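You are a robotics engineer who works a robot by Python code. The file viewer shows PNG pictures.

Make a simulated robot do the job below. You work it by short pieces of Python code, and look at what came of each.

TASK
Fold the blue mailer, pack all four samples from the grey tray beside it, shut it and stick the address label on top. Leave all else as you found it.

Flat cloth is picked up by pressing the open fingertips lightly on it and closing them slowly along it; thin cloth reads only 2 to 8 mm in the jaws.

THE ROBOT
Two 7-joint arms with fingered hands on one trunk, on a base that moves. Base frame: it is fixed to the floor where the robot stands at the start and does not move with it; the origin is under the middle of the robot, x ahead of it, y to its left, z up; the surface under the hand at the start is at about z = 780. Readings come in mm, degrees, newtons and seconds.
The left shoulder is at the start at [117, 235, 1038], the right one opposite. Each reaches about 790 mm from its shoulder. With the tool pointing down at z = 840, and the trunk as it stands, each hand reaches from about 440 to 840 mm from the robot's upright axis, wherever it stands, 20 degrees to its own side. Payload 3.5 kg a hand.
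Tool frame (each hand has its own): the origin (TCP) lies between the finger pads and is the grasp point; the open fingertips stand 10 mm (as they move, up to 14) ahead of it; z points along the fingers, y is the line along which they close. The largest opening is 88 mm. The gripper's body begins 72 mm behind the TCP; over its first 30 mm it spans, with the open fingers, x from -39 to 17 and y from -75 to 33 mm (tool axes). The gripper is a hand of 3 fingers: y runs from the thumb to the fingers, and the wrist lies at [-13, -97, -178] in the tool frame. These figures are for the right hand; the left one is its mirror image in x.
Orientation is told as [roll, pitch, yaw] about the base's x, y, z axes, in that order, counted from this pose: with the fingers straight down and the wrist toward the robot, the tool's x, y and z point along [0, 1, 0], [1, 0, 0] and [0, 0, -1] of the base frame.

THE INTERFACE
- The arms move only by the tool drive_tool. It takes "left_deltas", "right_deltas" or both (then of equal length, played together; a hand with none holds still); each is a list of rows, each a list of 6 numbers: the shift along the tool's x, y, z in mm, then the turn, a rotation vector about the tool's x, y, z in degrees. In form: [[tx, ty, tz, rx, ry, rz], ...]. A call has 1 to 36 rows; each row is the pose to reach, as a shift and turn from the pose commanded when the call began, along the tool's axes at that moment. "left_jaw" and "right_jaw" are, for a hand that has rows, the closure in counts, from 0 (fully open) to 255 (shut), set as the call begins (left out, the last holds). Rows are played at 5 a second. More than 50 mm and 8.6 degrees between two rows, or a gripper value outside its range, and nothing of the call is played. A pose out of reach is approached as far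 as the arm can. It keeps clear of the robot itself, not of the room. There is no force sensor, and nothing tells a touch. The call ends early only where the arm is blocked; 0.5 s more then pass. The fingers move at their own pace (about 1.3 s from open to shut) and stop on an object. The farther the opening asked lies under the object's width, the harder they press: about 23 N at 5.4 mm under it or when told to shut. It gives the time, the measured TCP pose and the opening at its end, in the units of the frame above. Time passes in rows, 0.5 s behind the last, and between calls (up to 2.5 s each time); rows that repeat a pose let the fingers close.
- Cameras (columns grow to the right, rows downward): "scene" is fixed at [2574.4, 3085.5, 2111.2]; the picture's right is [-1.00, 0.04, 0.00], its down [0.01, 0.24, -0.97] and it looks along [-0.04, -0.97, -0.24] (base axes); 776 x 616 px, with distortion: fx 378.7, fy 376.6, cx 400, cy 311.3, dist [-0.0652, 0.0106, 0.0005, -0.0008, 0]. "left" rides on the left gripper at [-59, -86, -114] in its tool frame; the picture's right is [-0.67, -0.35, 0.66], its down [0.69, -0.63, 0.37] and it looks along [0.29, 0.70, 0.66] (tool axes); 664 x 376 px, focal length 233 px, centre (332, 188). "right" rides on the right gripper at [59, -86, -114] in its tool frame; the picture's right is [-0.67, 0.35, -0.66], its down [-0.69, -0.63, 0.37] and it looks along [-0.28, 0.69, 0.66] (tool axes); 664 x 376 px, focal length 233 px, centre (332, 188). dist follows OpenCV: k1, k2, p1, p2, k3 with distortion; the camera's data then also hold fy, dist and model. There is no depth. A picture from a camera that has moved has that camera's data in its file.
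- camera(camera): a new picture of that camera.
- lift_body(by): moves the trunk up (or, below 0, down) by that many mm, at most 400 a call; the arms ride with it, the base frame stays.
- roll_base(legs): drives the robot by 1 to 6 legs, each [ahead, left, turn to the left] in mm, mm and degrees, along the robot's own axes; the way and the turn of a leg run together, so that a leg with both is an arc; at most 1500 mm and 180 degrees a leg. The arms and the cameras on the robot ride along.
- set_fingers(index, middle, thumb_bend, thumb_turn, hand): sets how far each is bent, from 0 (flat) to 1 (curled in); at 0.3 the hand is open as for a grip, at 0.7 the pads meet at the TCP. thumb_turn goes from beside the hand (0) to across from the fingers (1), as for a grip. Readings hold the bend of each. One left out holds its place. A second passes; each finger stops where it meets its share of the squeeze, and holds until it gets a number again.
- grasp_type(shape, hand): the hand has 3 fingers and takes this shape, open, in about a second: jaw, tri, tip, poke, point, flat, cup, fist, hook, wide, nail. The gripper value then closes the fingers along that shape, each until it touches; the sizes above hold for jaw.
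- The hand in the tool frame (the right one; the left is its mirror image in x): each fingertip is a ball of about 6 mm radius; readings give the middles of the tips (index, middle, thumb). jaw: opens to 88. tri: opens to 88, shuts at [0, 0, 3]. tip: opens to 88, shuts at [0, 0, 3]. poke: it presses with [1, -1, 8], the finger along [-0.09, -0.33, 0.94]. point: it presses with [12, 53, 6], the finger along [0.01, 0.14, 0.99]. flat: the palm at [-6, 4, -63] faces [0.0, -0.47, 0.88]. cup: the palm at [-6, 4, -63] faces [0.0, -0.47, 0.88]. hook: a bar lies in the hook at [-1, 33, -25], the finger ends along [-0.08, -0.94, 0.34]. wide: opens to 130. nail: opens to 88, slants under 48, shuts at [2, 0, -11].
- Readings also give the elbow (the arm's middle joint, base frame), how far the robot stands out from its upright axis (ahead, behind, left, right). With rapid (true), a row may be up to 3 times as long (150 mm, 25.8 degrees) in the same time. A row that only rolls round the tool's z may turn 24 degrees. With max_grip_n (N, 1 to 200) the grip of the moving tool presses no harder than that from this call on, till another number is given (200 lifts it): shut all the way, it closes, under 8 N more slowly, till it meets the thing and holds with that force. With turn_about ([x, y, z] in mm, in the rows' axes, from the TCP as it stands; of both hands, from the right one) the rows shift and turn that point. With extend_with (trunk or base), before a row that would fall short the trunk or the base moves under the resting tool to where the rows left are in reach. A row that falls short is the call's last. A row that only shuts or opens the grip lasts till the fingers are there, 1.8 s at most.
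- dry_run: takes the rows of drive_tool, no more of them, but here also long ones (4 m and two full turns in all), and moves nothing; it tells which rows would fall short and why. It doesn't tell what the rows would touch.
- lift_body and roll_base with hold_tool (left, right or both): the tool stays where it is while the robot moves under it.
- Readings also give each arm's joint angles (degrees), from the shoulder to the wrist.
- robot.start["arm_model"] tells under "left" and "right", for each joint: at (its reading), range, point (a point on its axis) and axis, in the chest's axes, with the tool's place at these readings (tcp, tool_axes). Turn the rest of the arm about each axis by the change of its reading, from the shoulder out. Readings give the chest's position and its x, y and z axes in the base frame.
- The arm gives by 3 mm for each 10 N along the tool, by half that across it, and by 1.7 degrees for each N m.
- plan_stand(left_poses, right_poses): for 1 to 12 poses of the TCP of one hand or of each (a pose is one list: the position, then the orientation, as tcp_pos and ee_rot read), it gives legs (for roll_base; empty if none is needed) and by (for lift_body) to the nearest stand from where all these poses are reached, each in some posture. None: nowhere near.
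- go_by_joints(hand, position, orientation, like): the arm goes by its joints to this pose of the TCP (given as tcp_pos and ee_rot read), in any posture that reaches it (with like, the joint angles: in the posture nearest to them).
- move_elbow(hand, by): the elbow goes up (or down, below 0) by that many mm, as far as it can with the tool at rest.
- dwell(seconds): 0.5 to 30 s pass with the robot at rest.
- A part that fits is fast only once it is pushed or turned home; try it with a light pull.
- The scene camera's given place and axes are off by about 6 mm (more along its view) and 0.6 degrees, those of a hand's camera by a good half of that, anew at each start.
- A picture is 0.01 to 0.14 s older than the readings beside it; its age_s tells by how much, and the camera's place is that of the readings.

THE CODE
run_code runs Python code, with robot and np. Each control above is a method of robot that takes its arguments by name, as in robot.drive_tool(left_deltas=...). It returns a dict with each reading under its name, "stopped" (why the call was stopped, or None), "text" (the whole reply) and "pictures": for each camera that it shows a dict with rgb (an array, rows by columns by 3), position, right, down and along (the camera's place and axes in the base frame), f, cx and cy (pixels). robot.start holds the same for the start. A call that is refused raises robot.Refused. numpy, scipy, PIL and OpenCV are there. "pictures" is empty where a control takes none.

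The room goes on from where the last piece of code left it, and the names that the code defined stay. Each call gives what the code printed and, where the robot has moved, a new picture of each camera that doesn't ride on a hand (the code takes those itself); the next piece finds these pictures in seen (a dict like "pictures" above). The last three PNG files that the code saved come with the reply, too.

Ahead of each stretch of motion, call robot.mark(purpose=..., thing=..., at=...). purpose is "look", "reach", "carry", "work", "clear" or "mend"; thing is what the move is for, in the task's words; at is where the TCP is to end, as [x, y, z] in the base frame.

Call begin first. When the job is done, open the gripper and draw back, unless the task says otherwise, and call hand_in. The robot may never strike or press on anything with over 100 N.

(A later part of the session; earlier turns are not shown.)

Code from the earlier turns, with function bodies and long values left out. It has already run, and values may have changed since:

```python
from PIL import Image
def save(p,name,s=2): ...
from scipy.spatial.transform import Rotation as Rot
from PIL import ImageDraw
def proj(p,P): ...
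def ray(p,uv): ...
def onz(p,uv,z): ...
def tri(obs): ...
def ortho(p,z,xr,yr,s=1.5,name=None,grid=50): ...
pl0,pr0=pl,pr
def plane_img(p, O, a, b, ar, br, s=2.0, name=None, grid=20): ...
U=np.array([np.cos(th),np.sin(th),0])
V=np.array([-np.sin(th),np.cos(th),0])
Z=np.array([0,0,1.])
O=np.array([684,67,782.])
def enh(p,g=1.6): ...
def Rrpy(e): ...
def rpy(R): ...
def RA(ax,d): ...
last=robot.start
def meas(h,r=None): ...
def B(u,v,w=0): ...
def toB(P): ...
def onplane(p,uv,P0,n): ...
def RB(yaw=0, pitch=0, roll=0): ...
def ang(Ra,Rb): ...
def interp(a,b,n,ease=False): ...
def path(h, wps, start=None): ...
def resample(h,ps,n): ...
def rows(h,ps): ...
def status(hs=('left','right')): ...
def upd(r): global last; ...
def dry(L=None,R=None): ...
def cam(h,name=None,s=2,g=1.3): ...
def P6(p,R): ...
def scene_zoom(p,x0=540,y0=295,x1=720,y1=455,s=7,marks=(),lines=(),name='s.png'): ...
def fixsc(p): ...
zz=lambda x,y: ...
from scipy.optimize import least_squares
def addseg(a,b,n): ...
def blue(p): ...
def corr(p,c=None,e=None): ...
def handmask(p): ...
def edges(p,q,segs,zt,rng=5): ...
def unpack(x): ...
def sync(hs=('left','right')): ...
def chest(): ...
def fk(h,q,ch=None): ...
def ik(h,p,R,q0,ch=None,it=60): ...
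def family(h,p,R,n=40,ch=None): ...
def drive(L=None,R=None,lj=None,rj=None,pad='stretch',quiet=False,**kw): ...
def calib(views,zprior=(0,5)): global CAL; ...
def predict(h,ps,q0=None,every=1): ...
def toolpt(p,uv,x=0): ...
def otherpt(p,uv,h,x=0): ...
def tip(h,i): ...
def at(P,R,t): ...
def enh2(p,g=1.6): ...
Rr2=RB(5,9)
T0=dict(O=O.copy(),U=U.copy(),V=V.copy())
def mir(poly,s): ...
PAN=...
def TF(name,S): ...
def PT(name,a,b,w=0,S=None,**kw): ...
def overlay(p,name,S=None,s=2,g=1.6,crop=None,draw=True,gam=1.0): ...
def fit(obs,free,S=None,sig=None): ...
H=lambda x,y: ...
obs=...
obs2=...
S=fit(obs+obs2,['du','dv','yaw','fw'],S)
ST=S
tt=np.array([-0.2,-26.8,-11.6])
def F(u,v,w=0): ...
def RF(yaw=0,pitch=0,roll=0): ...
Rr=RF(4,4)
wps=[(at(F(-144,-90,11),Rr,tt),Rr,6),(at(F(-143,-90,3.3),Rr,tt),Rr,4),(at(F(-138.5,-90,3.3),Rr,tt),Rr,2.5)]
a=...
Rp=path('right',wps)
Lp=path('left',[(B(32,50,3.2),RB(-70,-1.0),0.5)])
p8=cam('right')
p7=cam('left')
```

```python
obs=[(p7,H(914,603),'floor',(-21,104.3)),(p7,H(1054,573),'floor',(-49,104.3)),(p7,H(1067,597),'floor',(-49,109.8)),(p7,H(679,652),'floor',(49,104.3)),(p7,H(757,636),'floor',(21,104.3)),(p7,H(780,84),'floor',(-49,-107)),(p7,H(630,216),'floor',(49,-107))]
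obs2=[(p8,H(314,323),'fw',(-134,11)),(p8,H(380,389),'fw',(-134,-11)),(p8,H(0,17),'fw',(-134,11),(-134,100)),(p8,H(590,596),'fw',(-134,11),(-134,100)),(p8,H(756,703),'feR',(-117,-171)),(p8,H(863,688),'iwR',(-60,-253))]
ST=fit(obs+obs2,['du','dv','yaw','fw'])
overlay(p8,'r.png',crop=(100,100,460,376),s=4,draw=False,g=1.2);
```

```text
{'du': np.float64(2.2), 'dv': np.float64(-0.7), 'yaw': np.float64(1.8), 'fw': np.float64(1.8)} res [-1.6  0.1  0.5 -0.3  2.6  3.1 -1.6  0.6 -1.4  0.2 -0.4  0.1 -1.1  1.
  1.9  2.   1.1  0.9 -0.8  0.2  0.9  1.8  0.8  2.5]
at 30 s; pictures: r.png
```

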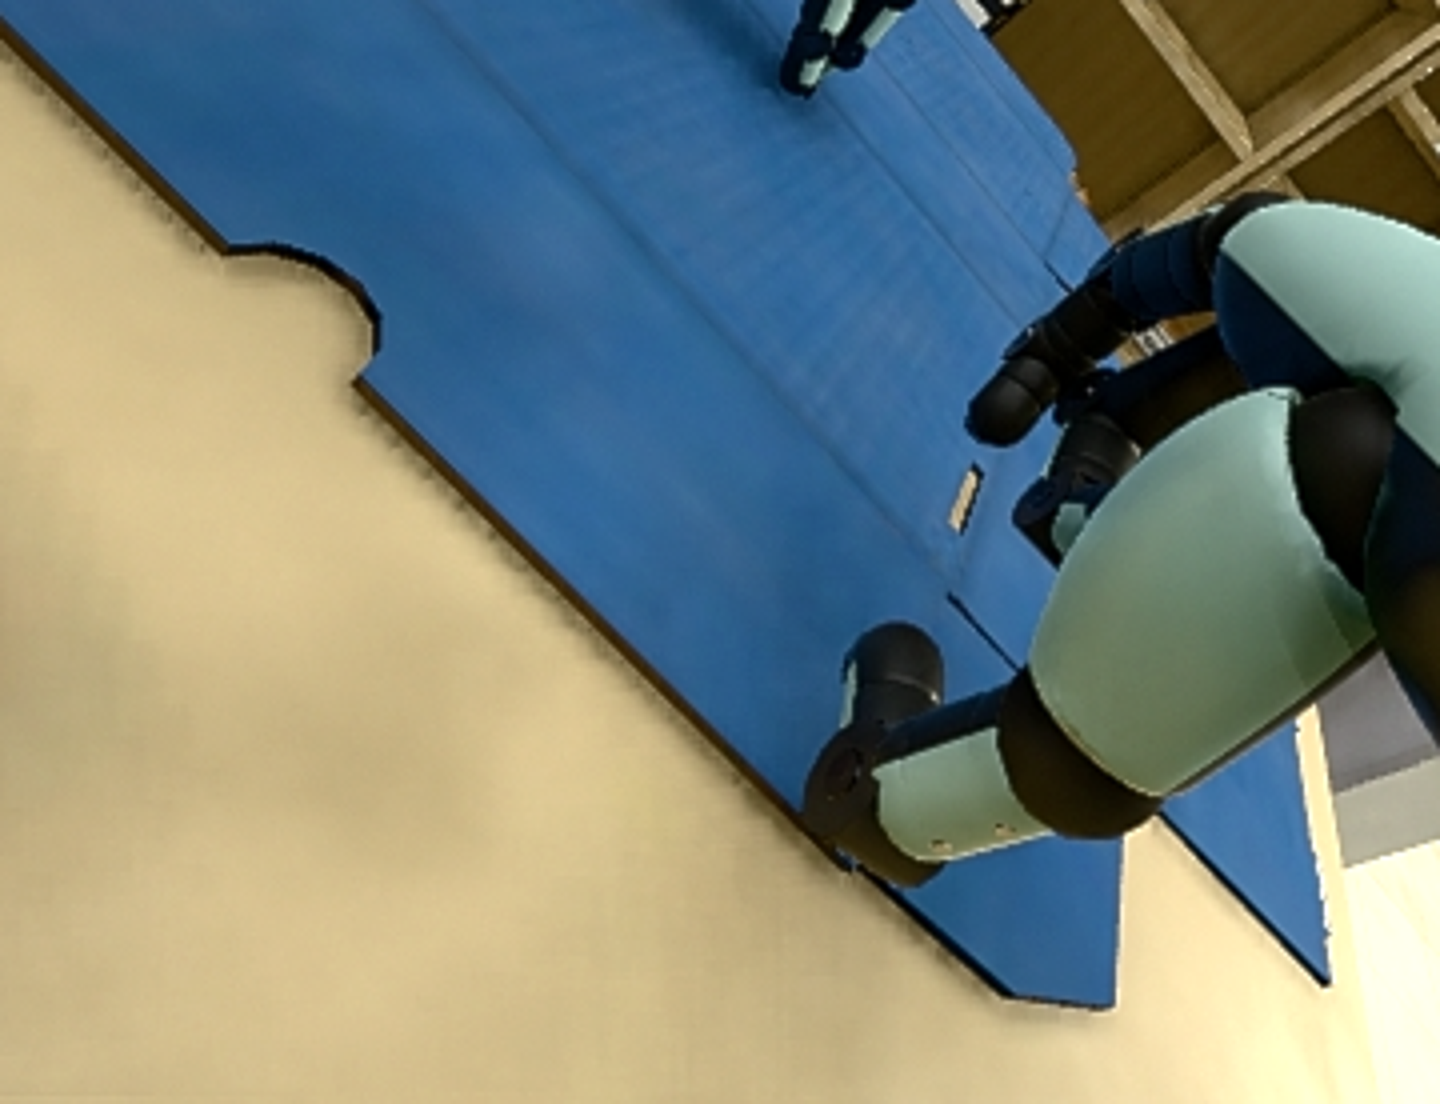

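```python
robot.mark(purpose='mend',thing='blue mailer',at=F(28,-5,0).tolist())
drive(L=path('left',[(B(31,40,16),RB(-72,0),8)]),quiet=True)
r=robot.grasp_type(shape='wide',hand='left'); upd(r); print(last['left_fingertips'],last['left_bend']); status(['left'])
```

```text
{"left joints allow a turn about the tool's z of": [30.0, -170.0]}
[[-5.0, 66.9, -7.4], [10.2, 69.5, -8.6], [1.2, -69.5, -10.3]] [0.13, 0.17, 0.0, 1.0]
left B [29.6 40.7 17.8] err(B) [-1.4  0.7  1.8] aerr [-0.2  0.1  0.2] w 118.6 tips [[45.8, -24.4, 25.4], [61.0, -22.1, 26.6], [9.1, 107.2, 27.9]] q [114.0, 51.0, -62.0, 61.0, 140.0, -90.0, -19.0] elb [462.0, 340.0, 924.0]
at 32 s; pictures: scene
```

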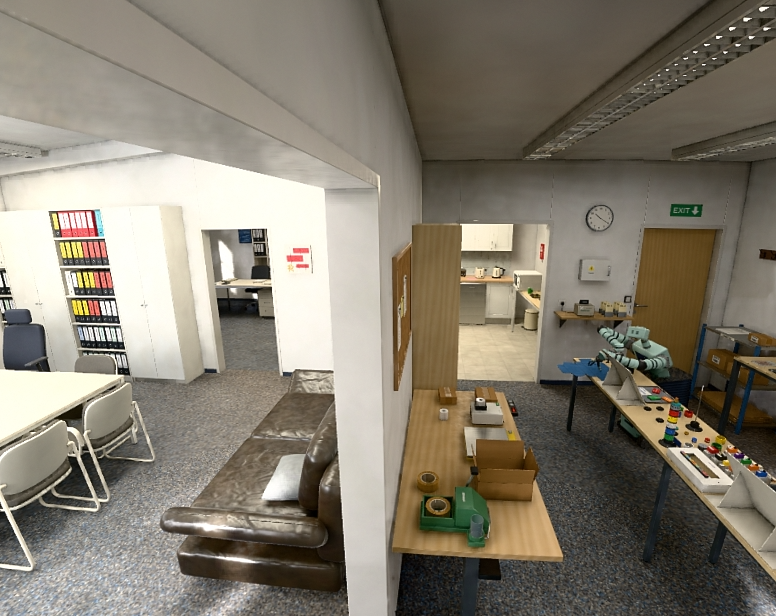

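```python
Rl=RB(-74,1.0)
Lp=path('left',[(B(26,0,6),Rl,15),(B(26,0,-7.5),Rl,3.5)])
Rr=RF(5,5)
Rp=path('right',[(at(F(-146,-78,18),Rr,tt),Rr,10),(at(F(-143,-78,3.5),Rr,tt),Rr,4)])
robot.mark(purpose='mend',thing='blue mailer',at=Rp[-1][0].tolist())
drive(L=Lp,R=Rp)
print(last['left_fingertips'],last['right_fingertips'])
def toF(P): R,t=TF('floor',ST); return (R.T@(np.array(P)-t)).round(1)
def tipsF(h):
    p,R=meas(h); return [toF(p+R@np.array(t)).tolist() for t in last[h+'_fingertips']]
print(tipsF('right'))
```

```text
{"left joints allow a turn about the tool's z of": [30.0, -170.0], "right joints allow a turn about the tool's z of": [310.0, -60.0]}
t 34.3
left B [24.  -0.7 -5.9] err(B) [-2.  -0.7  1.6] aerr [-0.1  0.5  0.2] w 129.0 tips [[39.2, -69.6, 7.6], [53.3, -65.7, 6.3], [3.8, 67.5, 6.1]] q [112.0, 48.0, -63.0, 63.0, 137.0, -85.0, -20.0] elb [466.0, 324.0, 913.0]
right B [-111.2  -81.1   -5.1] err(B) [-0.4 -1.3  0.6] aerr [ 0.4  0.1 -0.1] w 39.8 tips [[-86.7, -76.5, 6.2], [-116.8, -88.5, 32.8], [-137.4, -84.1, 4.5]] q [137.0, 47.0, -92.0, 119.0, -146.0, 100.0, -103.0] elb [455.0, -289.0, 1021.0]
[[-4.8, 70.6, -12.2], [9.9, 70.8, -11.1], [-0.5, -70.9, -13.2]] [[1.7, 25.7, -9.1], [-6.5, -3.2, -38.4], [0.1, -25.5, -11.8]]
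[[-91.3, -73.0, 6.2], [-121.7, -84.0, 32.8], [-142.2, -79.0, 4.5]]
at 34 s; pictures: scene
```

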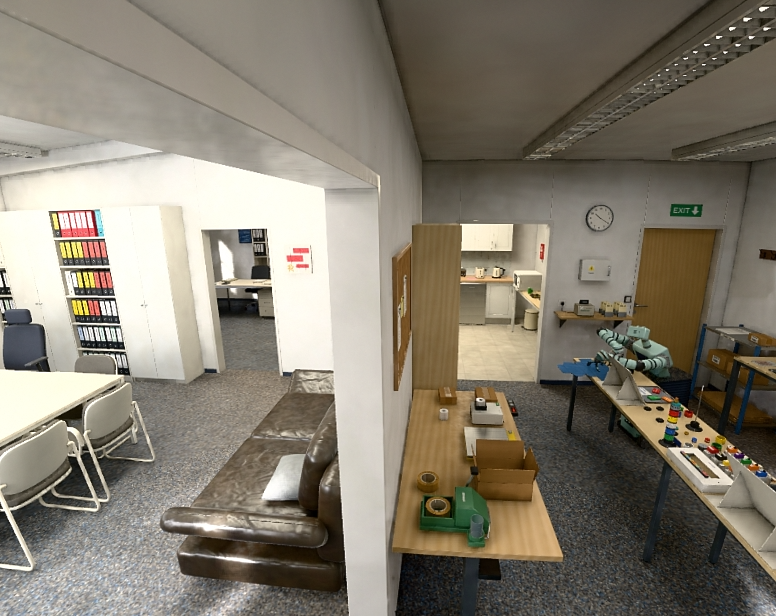

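```python
Rr=RF(5,8)
Lp=path('left',[(B(26,0,-11),Rl,1.8)])
Rp=path('right',[(at(F(-141,-78,3.5),Rr,tt),Rr,2),(at(F(-136.5,-78,3.5),Rr,tt),Rr,1.5),(at(F(-135.5,-78,10),Rr,tt),Rr,2.2)])
robot.mark(purpose='work',thing='blue mailer',at=Rp[-1][0].tolist())
drive(L=Lp,R=Rp,pad='hold')
print(last['left_fingertips'],last['right_fingertips'],tipsF('right'))
p8=cam('right'); p7=cam('left'); overlay(p7,'l.png');overlay(p8,'r.png',crop=(100,100,460,376),s=4,g=1.2);
```

```text
{"left joints allow a turn about the tool's z of": [30.0, -170.0], "right joints allow a turn about the tool's z of": [310.0, -60.0]}
t 36.3
left B [24.4 -0.8 -6.3] err(B) [-1.6 -0.8  4.7] aerr [-0.1  0.3  0.2] w 129.1 tips [[39.5, -69.7, 7.3], [52.8, -65.9, 6.7], [4.2, 67.4, 5.5]] q [112.0, 48.0, -63.0, 63.0, 137.0, -84.0, -20.0] elb [466.0, 324.0, 914.0]
right B [-103.4  -81.6    0.7] err(B) [-0.5 -2.1 -1.5] aerr [-0.2  0.2  0.1] w 40.9 tips [[-79.6, -77.6, 14.6], [-110.9, -88.9, 38.3], [-132.2, -83.5, 7.1]] q [138.0, 46.0, -93.0, 119.0, -148.0, 100.0, -103.0] elb [453.0, -285.0, 1024.0]
[[-4.8, 70.6, -12.2], [9.0, 70.7, -11.7], [-0.5, -70.9, -13.2]] [[1.1, 25.7, -10.5], [-6.5, -3.2, -38.4], [1.5, -27.7, -10.3]] [[-84.2, -74.2, 14.6], [-115.8, -84.6, 38.3], [-136.9, -78.5, 7.1]]
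at 36 s; pictures: scene, l.png, r.png
```

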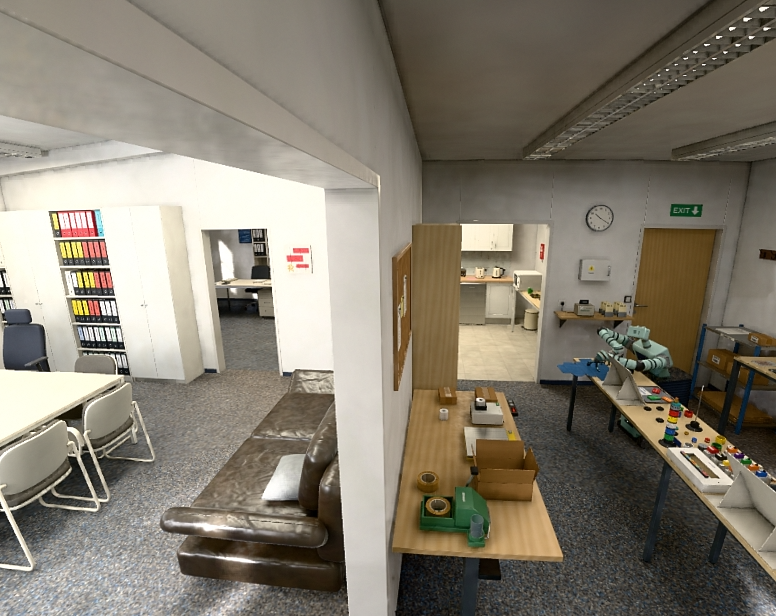

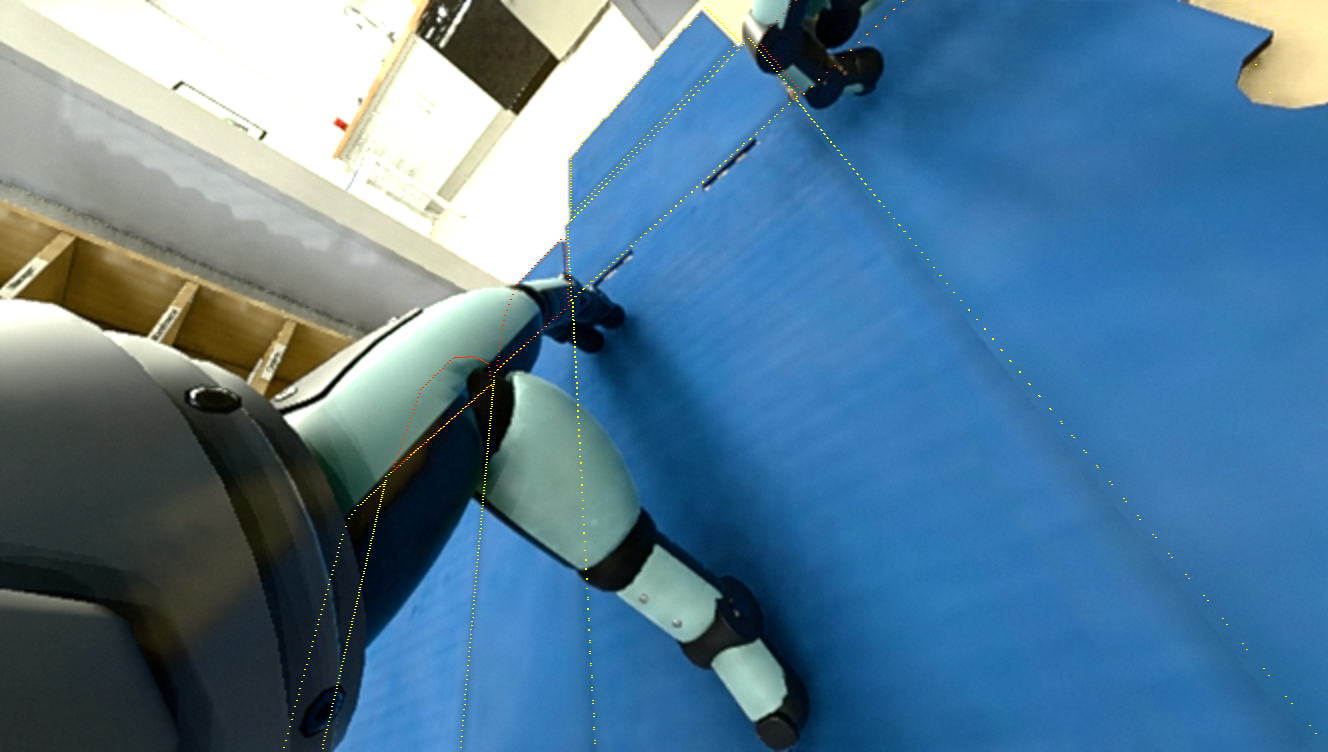

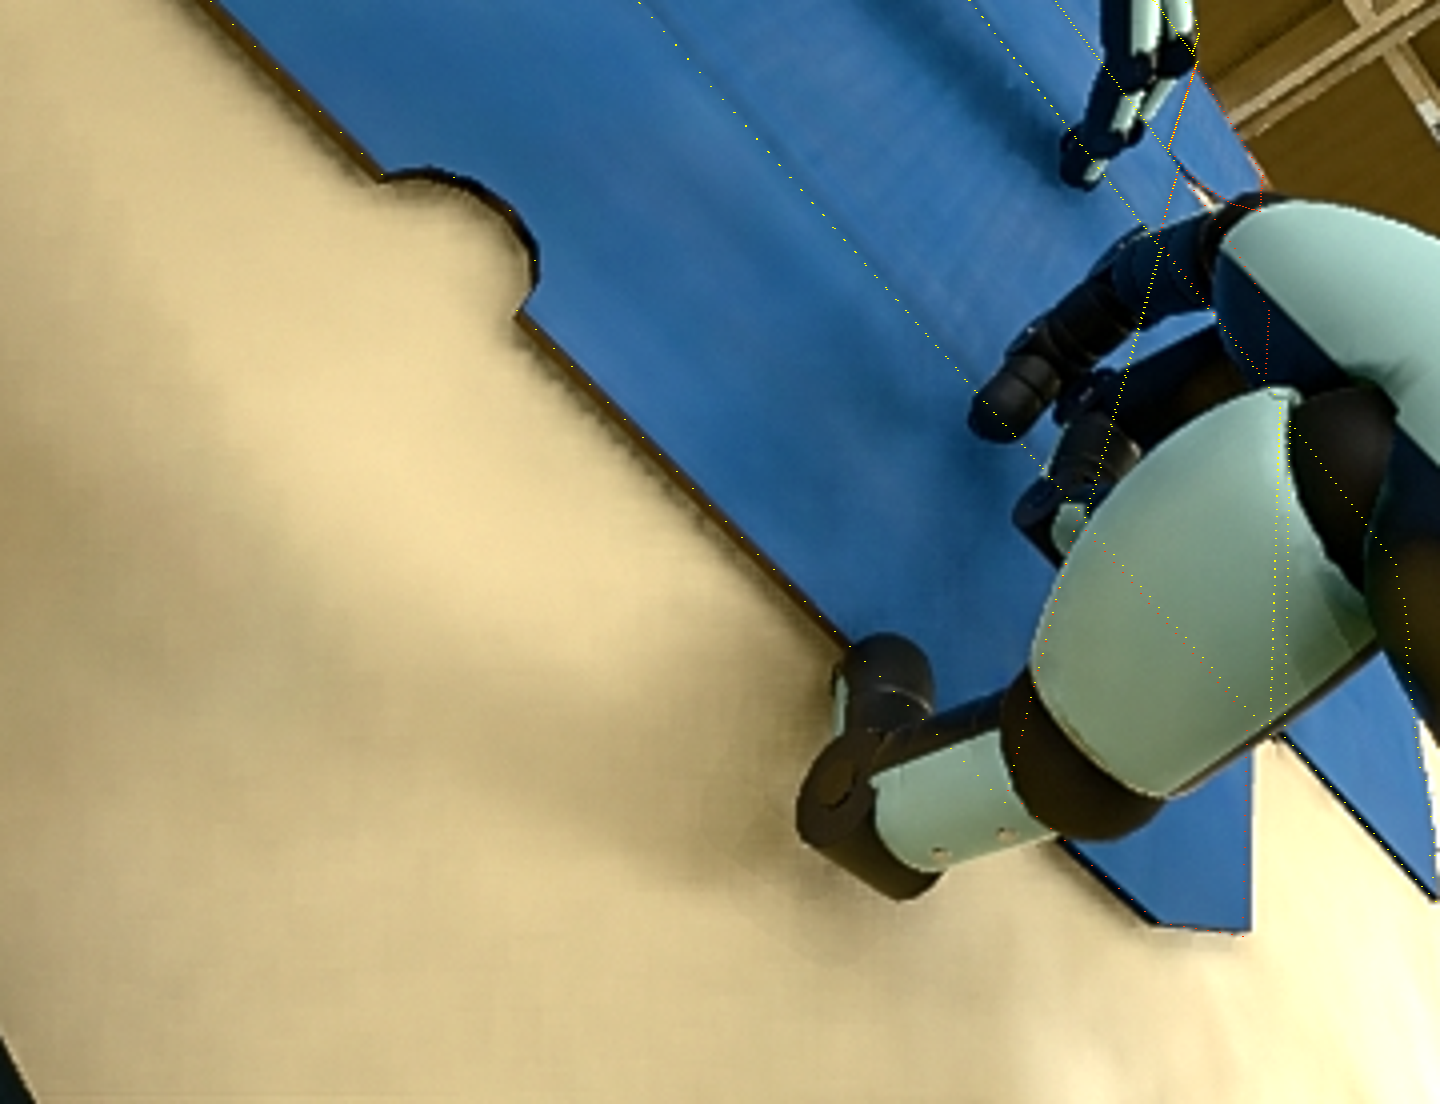

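```python
C4=lambda x,y,x0=100,y0=100,s=4:(x0+x/s-.5,y0+y/s-.5)
obs=[(p7,H(756,140),'floor',(-49,-107)),(p7,H(703,187),'floor',(-21,-107)),(p7,H(702,9),'iwR',(-60,-253)),(p7,H(569,159),'iwR',(60,-253)),(p8,C4(1436,895),'iwR',(-60,-253)),
(p8,C4(383,175),'fw',(-134,11)),(p8,C4(520,311),'fw',(-134,-11)),(p8,C4(210,0),'fw',(-134,11),(-134,100)),(p8,C4(840,635),'fw',(-134,11),(-134,100)),(p8,C4(1250,930),'feR',(-117,-171)),(p7,H(1272,31),'fw',(-134,-11)),(p7,H(1188,0),'fw',(-134,11),(-134,100))]
S=fit(obs,['du','dv','yaw','fw'])
overlay(p8,'r.png',crop=(270,220,370,320),s=10,g=2.0,draw=False);
```

```text
{'du': np.float64(3.8), 'dv': np.float64(-1.2), 'yaw': np.float64(1.8), 'fw': np.float64(0.9)} res [ 0.6 -0.7 -0.2  0.2  0.1  0.6 -0.  -0.  -0.1  0.1  2.3  0.9  1.2  0.5
 -0.7 -0.6 -2.3 -0.3  1.9  0.4 -0.7]
at 36 s; pictures: r.png
```

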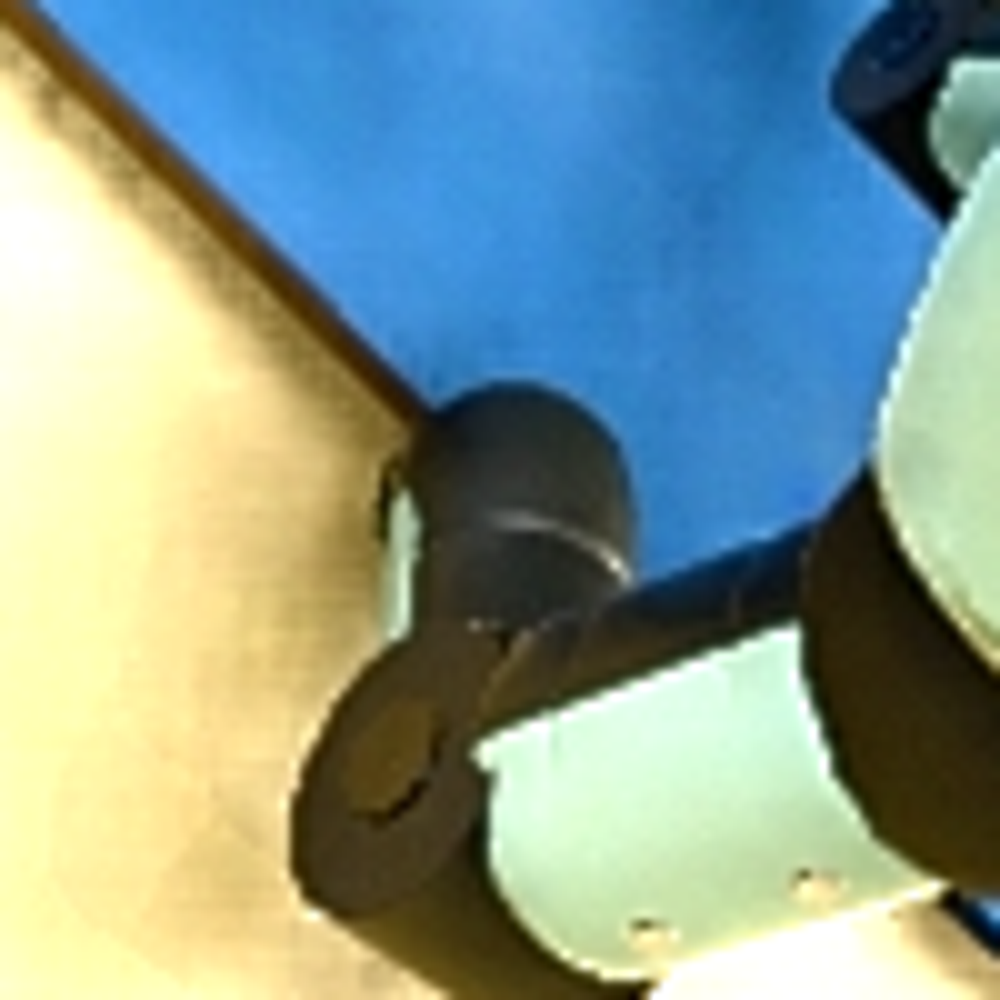

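```python
ST=dict(S,du=3.2,fw=1.5)
tl=np.array([2.5,70.7,-11.7])
Rl2=RF(-38,-13)
Lp=path('left',[(B(30,0,10),RB(-72,-2),10),(at(F(148,12,24),Rl2,tl),Rl2,25),(at(F(148,12,9),Rl2,tl),Rl2,8)])
Rr=RF(18,18)
Rp=path('right',[(at(F(-146,-82,10),RF(6,9),tt),RF(6,9),8),(at(F(-149,-85,9),Rr,tt),Rr,8)])
o=predict('left',Lp,every=4); r=dry(Lp,Rp)
if 'short' not in r['text']:
    robot.mark(purpose='mend',thing='blue mailer',at=Lp[-1][0].tolist())
    drive(L=Lp,R=Rp,pad='hold')
    r=robot.set_fingers(index=0.05,middle=0.05,hand='right'); upd(r); print(last['right_fingertips'],last['right_bend'],tipsF('right'),tipsF('left'))
    p8=cam('right'); p7=cam('left'); overlay(p7,'l.png');overlay(p8,'r.png');
```

```text
3 [117.  45. -67.  55. 135. -87. -12.] e 0.0 elb [473. 302. 933.] wr [717. 156. 980.]
7 [126.  33. -76.  26. 130. -92.   4.] e 0.1 elb [478. 230. 958.] wr [ 752.  157. 1006.]
9 [124.  34. -76.  29. 129. -90.   4.] e 0.1 elb [479. 237. 951.] wr [752. 156. 991.]
every row is in reach
left fingertips at the last pose, as now bent (base frame): [[829.0, 57.0, 792.0], [839.0, 67.0, 791.0], [734.0, 157.0, 825.0]]
right fingertips at the last pose, as now bent (base frame): [[579.0, 7.0, 805.0], [546.0, -8.0, 823.0], [529.0, -3.0, 789.0]]
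{"left joints allow a turn about the tool's z of": [0.0, -80.0], "right joints allow a turn about the tool's z of": [310.0, -60.0]}
t 39.5
left B [90.7 56.7 13.7] err(B) [-0.8  1.   0.2] aerr [-0.2  0.2  0.1] w 129.3 tips [[145.7, 10.7, 9.7], [153.8, 21.9, 9.2], [37.0, 95.3, 42.5]] q [124.0, 36.0, -74.0, 33.0, 127.0, -91.0, 7.0] elb [476.0, 247.0, 951.0]
right B [-114.2  -83.3    5.7] err(B) [ 1.5 -2.4 -0.5] aerr [ 0.3  0.1 -0.4] w 39.9 tips [[-95.6, -75.7, 23.7], [-126.0, -94.6, 41.2], [-141.0, -91.8, 9.0]] q [138.0, 51.0, -96.0, 130.0, -162.0, 95.0, -100.0] elb [444.0, -311.0, 1028.0]
[[8.1, 62.3, -9.1], [-9.5, 42.8, -4.3], [1.1, -27.0, -11.4]] [0.21, 0.39, 0.39, 1.0] [[-70.3, -53.0, 34.7], [-81.2, -74.9, 24.1], [-149.8, -85.5, 9.3]] [[143.0, 7.1, 9.5], [151.4, 17.9, 9.0], [37.0, 95.1, 42.3]]
at 42 s; pictures: scene, l.png, r.png
```

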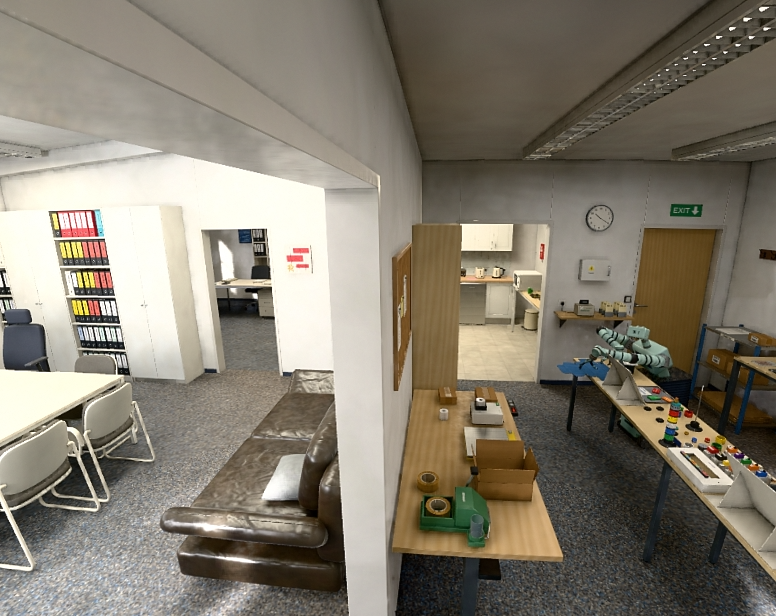

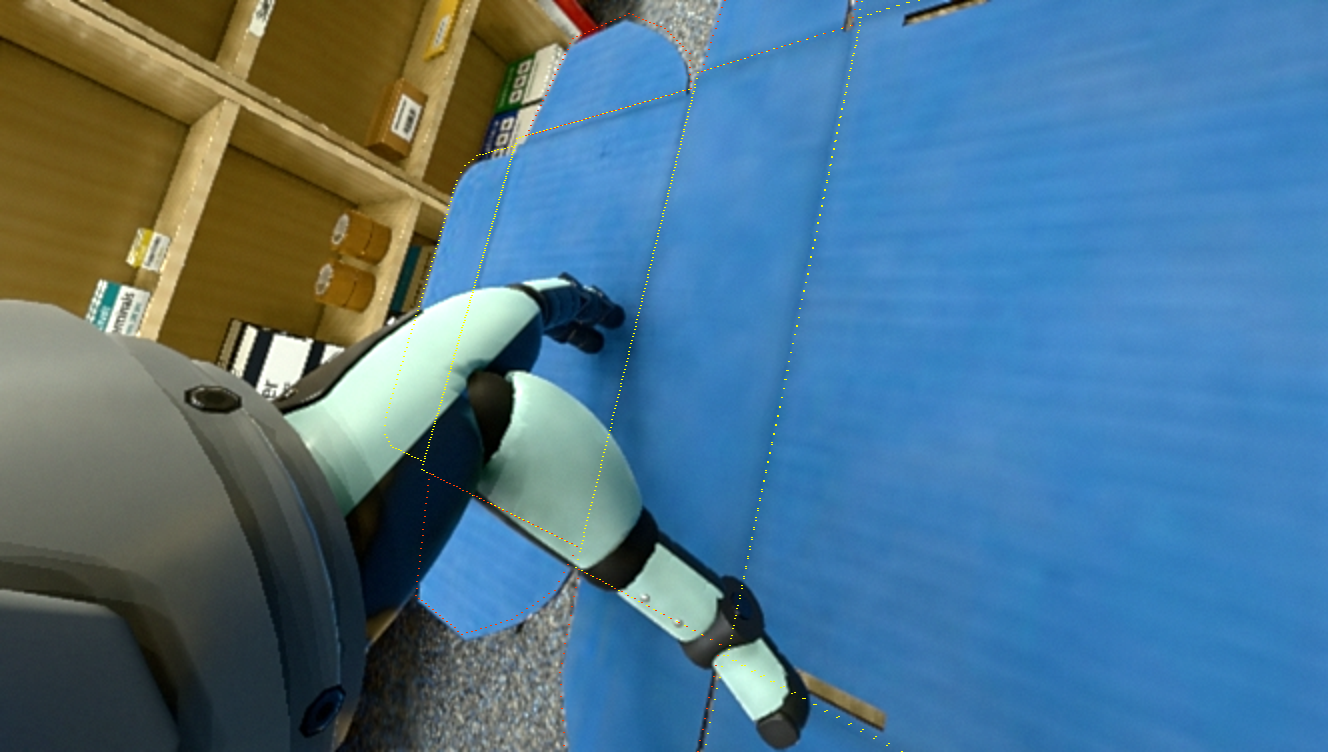

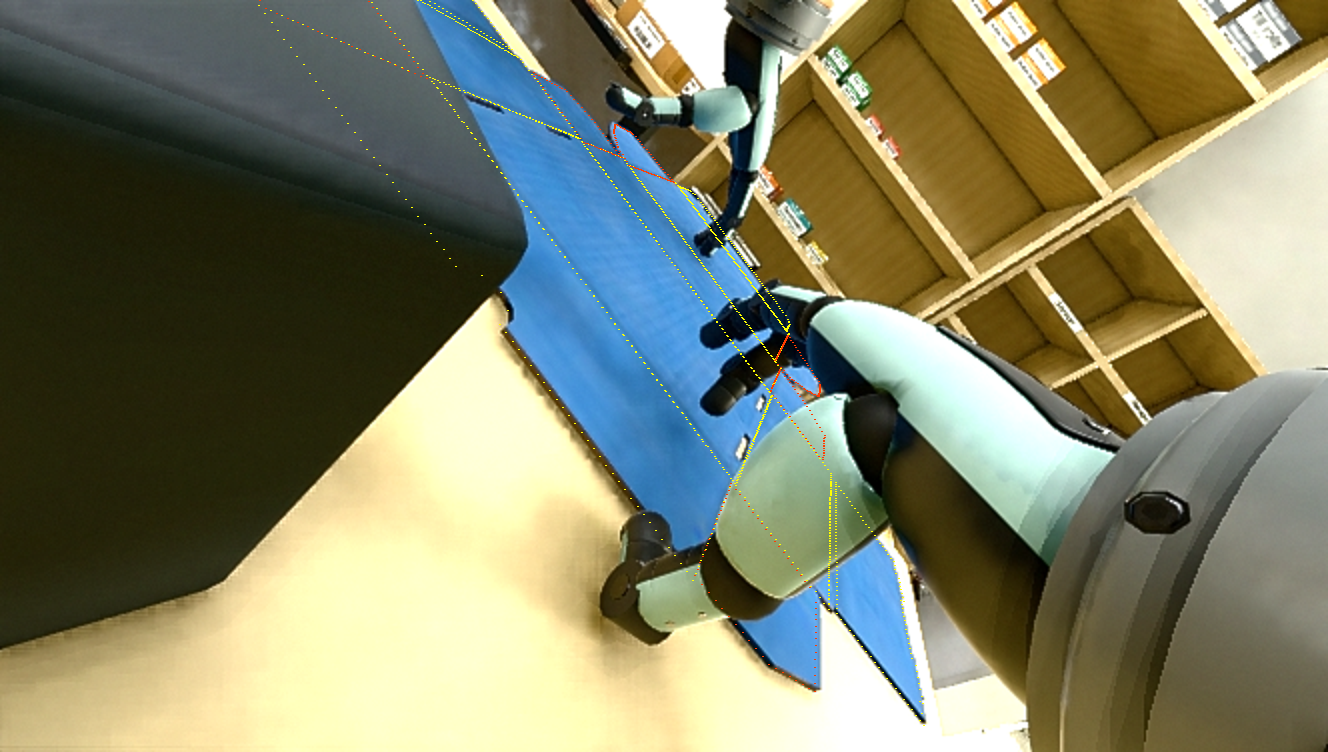

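```python
Lp=path('left',[(at(F(148,12,0.5),Rl2,tl),Rl2,2)])
robot.mark(purpose='work',thing='blue mailer',at=Lp[-1][0].tolist())
drive(L=Lp); print(last['right_fingertips'],last['right_bend'],tipsF('right'),tipsF('left'))
p8=cam('right'); p7=cam('left'); overlay(p7,'l.png');overlay(p8,'r.png');
```

```text
{"left joints allow a turn about the tool's z of": [0.0, -80.0]}
t 43.0
left B [90.4 56.2  5.4] err(B) [-1.2  0.5  0.4] aerr [-0.3  0.1  0.1] w 129.1 tips [[145.4, 10.2, 1.6], [153.5, 21.4, 1.0], [36.6, 94.9, 34.1]] q [123.0, 36.0, -74.0, 34.0, 126.0, -90.0, 7.0] elb [476.0, 252.0, 948.0]
[[8.4, 76.0, -15.7], [-8.8, 71.9, -4.5], [1.1, -27.0, -11.4]] [0.05, 0.14, 0.39, 1.0] [[-59.8, -49.6, 45.0], [-55.1, -66.1, 33.0], [-149.8, -85.7, 9.3]] [[142.5, 6.9, 1.6], [150.9, 17.8, 1.0], [36.5, 95.0, 34.1]]
at 43 s; pictures: scene, l.png, r.png
```

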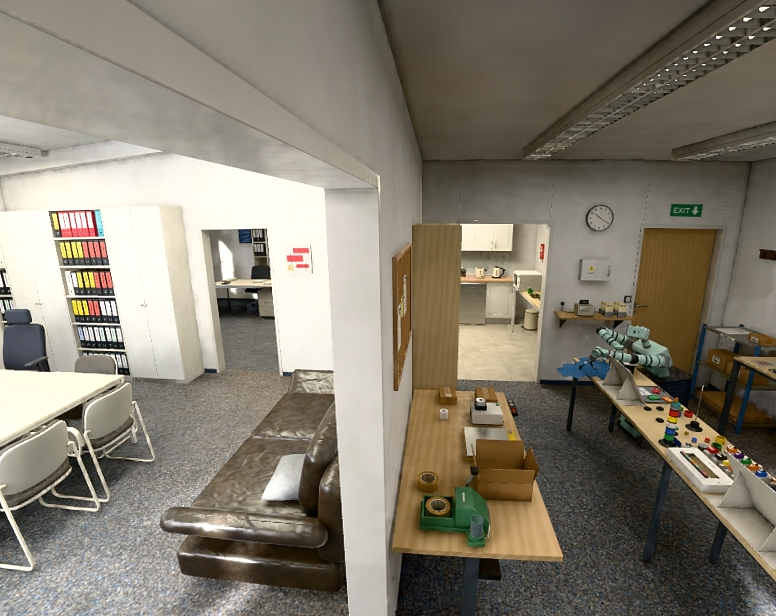

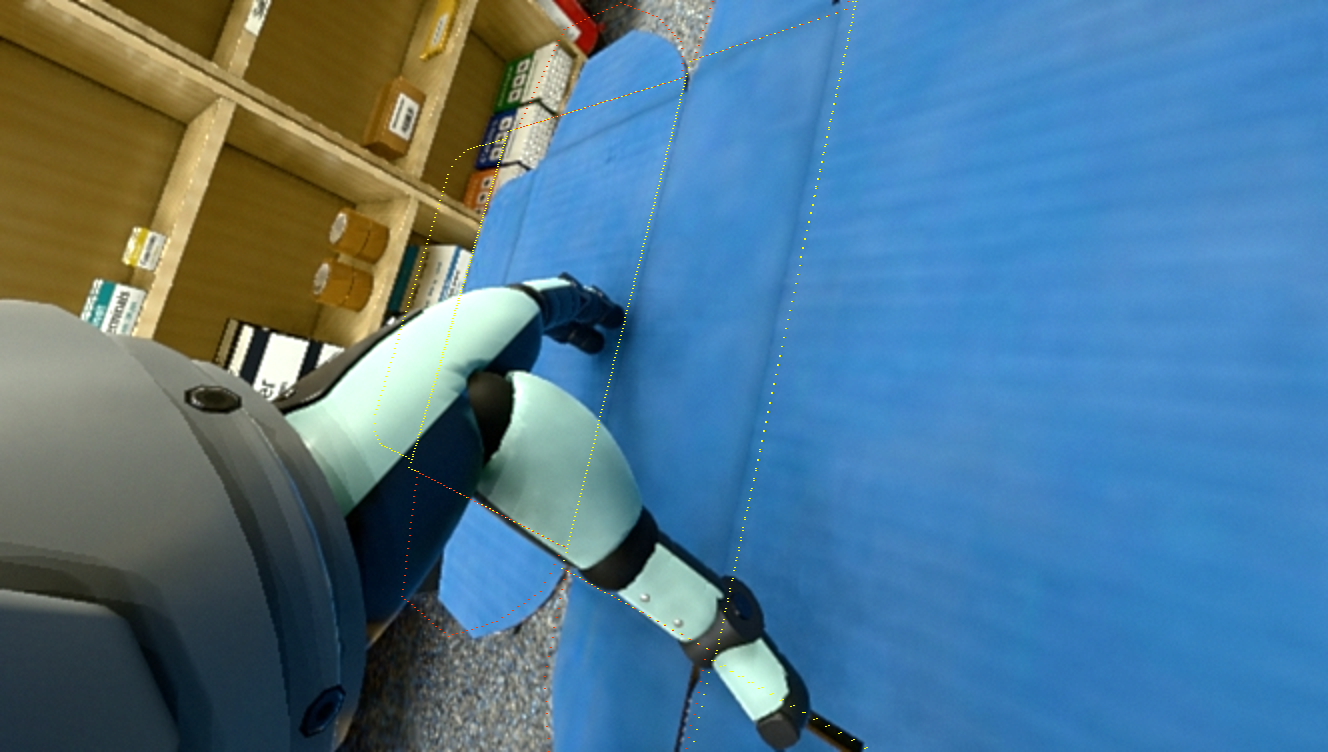

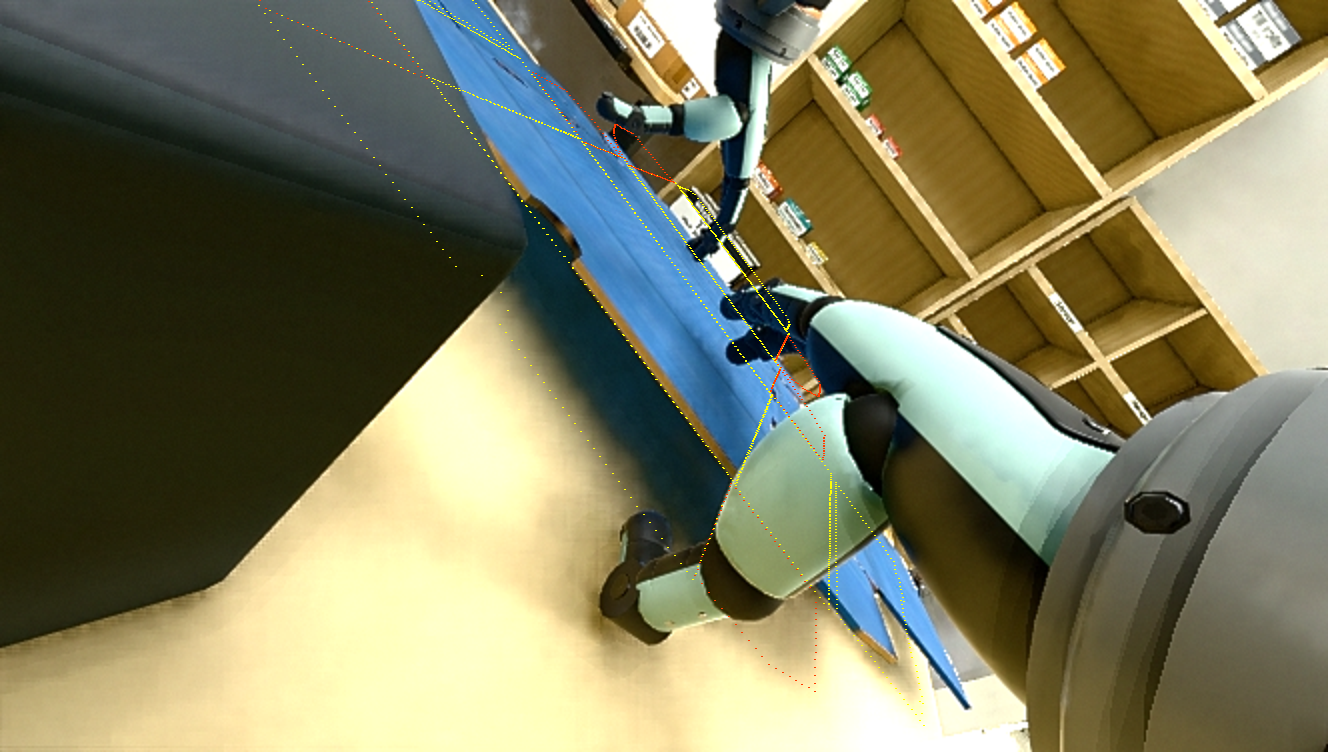

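```python
tt=tip('right',2)
Rp=path('right',[(at(F(-123,-86,9),RF(14,16),tt),RF(14,16),8)])
robot.mark(purpose='work',thing='blue mailer',at=Rp[-1][0].tolist())
drive(R=Rp); print(tipsF('right'))
Rl=RF(-75,1.0)
Lp=path('left',[(at(F(146,12,22),Rl2,tl),Rl2,7),(F(24,40,14),Rl,25),(F(24,40,-10.5),Rl,6)])
robot.mark(purpose='reach',thing='blue mailer',at=Lp[-1][0].tolist())
drive(L=Lp); print(tipsF('left'))
p8=cam('right'); p7=cam('left'); overlay(p7,'l.png',S=dict(ST,fw=17));overlay(p8,'r.png',S=dict(ST,fw=17));
```

```text
{"right joints allow a turn about the tool's z of": [310.0, -60.0]}
t 44.4
right B [-88.3 -85.2   5.3] err(B) [ 0.4 -1.  -0.2] aerr [ 0.2  0.3 -0.2] w 88.5 tips [[-24.2, -58.7, 41.0], [-11.9, -73.1, 38.7], [-116.6, -92.0, 9.0]] q [137.0, 51.0, -95.0, 124.0, -158.0, 93.0, -102.0] elb [446.0, -312.0, 1021.0]
[[-29.2, -56.5, 41.0], [-17.4, -71.3, 38.7], [-122.6, -86.9, 9.0]]
{"left joints allow a turn about the tool's z of": [30.0, -170.0]}
t 47.6
left B [22.2 40.8 -5. ] err(B) [-3.7  1.3  5.5] aerr [0.1 0.1 0.1] w 129.6 tips [[37.1, -29.2, 8.5], [50.8, -25.6, 8.1], [1.4, 108.3, 8.4]] q [111.0, 53.0, -63.0, 64.0, 139.0, -86.0, -22.0] elb [460.0, 346.0, 911.0]
[[32.9, -29.1, 8.5], [46.8, -25.9, 8.1], [1.8, 109.5, 8.4]]
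at 48 s; pictures: scene, l.png, r.png
```

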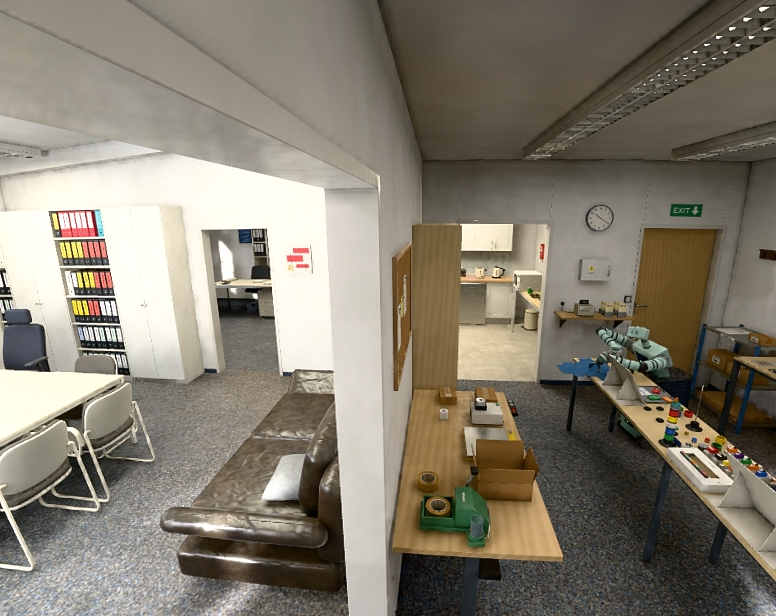

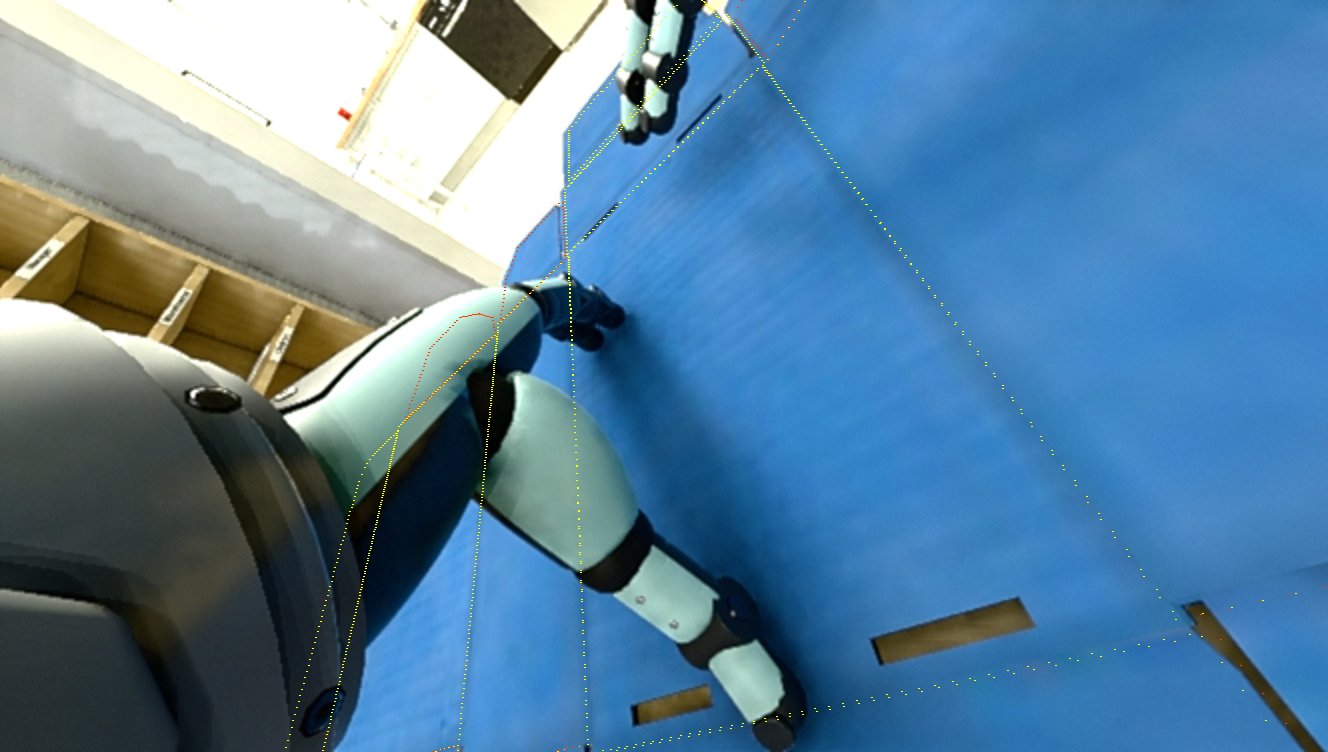

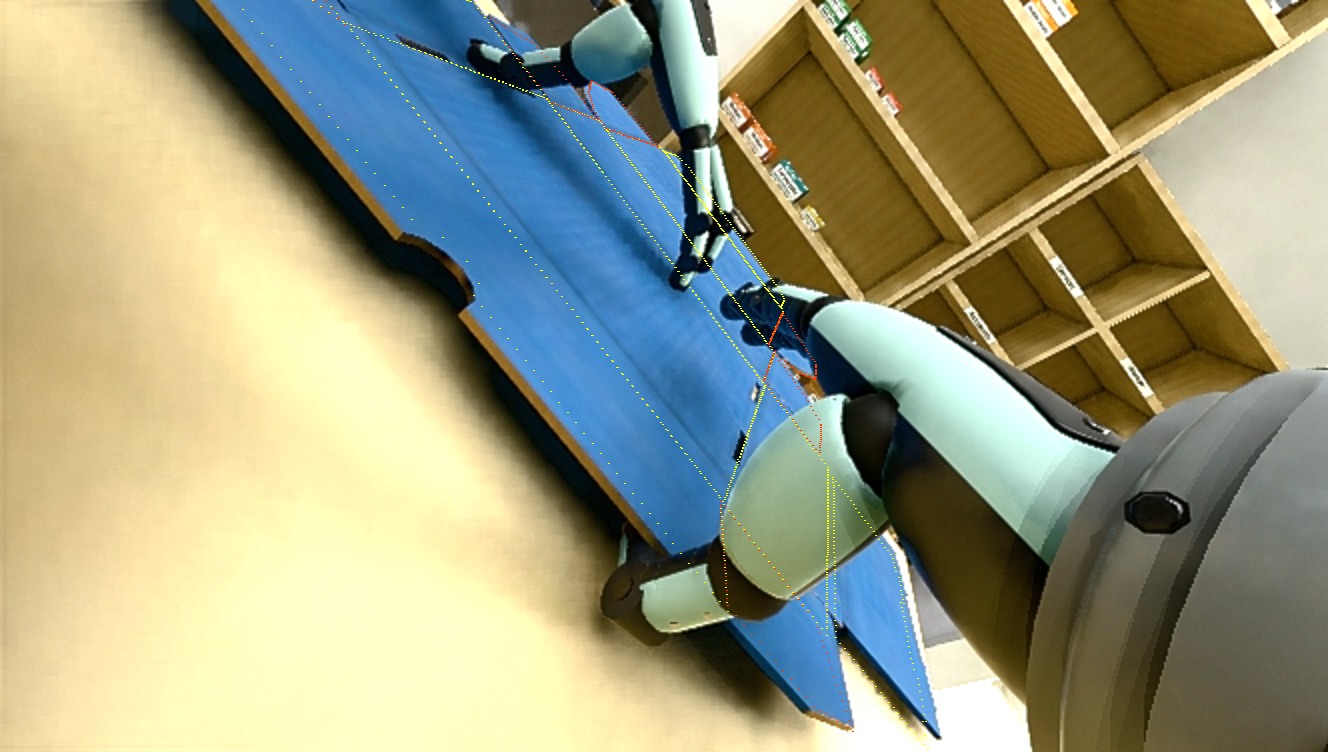

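```python
obs=[(p7,H(870,638),'floor',(-21,104.3)),(p7,H(1019,597),'floor',(-49,104.3)),(p7,H(1034,627),'floor',(-49,109.8)),(p7,H(631,706),'floor',(49,104.3)),(p7,H(708,685),'floor',(21,104.3)),(p7,H(721,94),'floor',(-49,-107)),(p7,H(677,142),'floor',(-21,-107)),(p7,H(563,133),'iwR',(60,-253)),
(p8,H(405,233),'fw',(-134,11)),(p8,H(470,305),'fw',(-134,-11)),(p8,H(211,0),'fw',(-134,11),(-134,100)),(p8,H(660,541),'fw',(-134,11),(-134,100)),(p8,H(853,723),'feR',(-117,-171)),(p8,H(938,734),'iwR',(-60,-253)),(p8,H(397,36),'floor',(-49,109.8))]
S=fit(obs,['du','dv','yaw','fw','dw','ry','rx'])
overlay(p7,'l.png',S=S);overlay(p8,'r.png',S=S);
```

```text
{'du': np.float64(4.6), 'dv': np.float64(-2.9), 'yaw': np.float64(2.5), 'fw': np.float64(7.3), 'dw': np.float64(1.8), 'ry': np.float64(2.8), 'rx': np.float64(-0.2)} res [-1.7  2.  -0.4  1.3  2.8  4.6 -0.3  1.1 -0.1  0.7  0.  -0.  -0.3  0.2
  1.   1.   3.6  2.9  2.2  4.6 -0.9 -0.6  2.   4.6  1.7  3.2  0.2  1.1]
at 48 s; pictures: l.png, r.png
```

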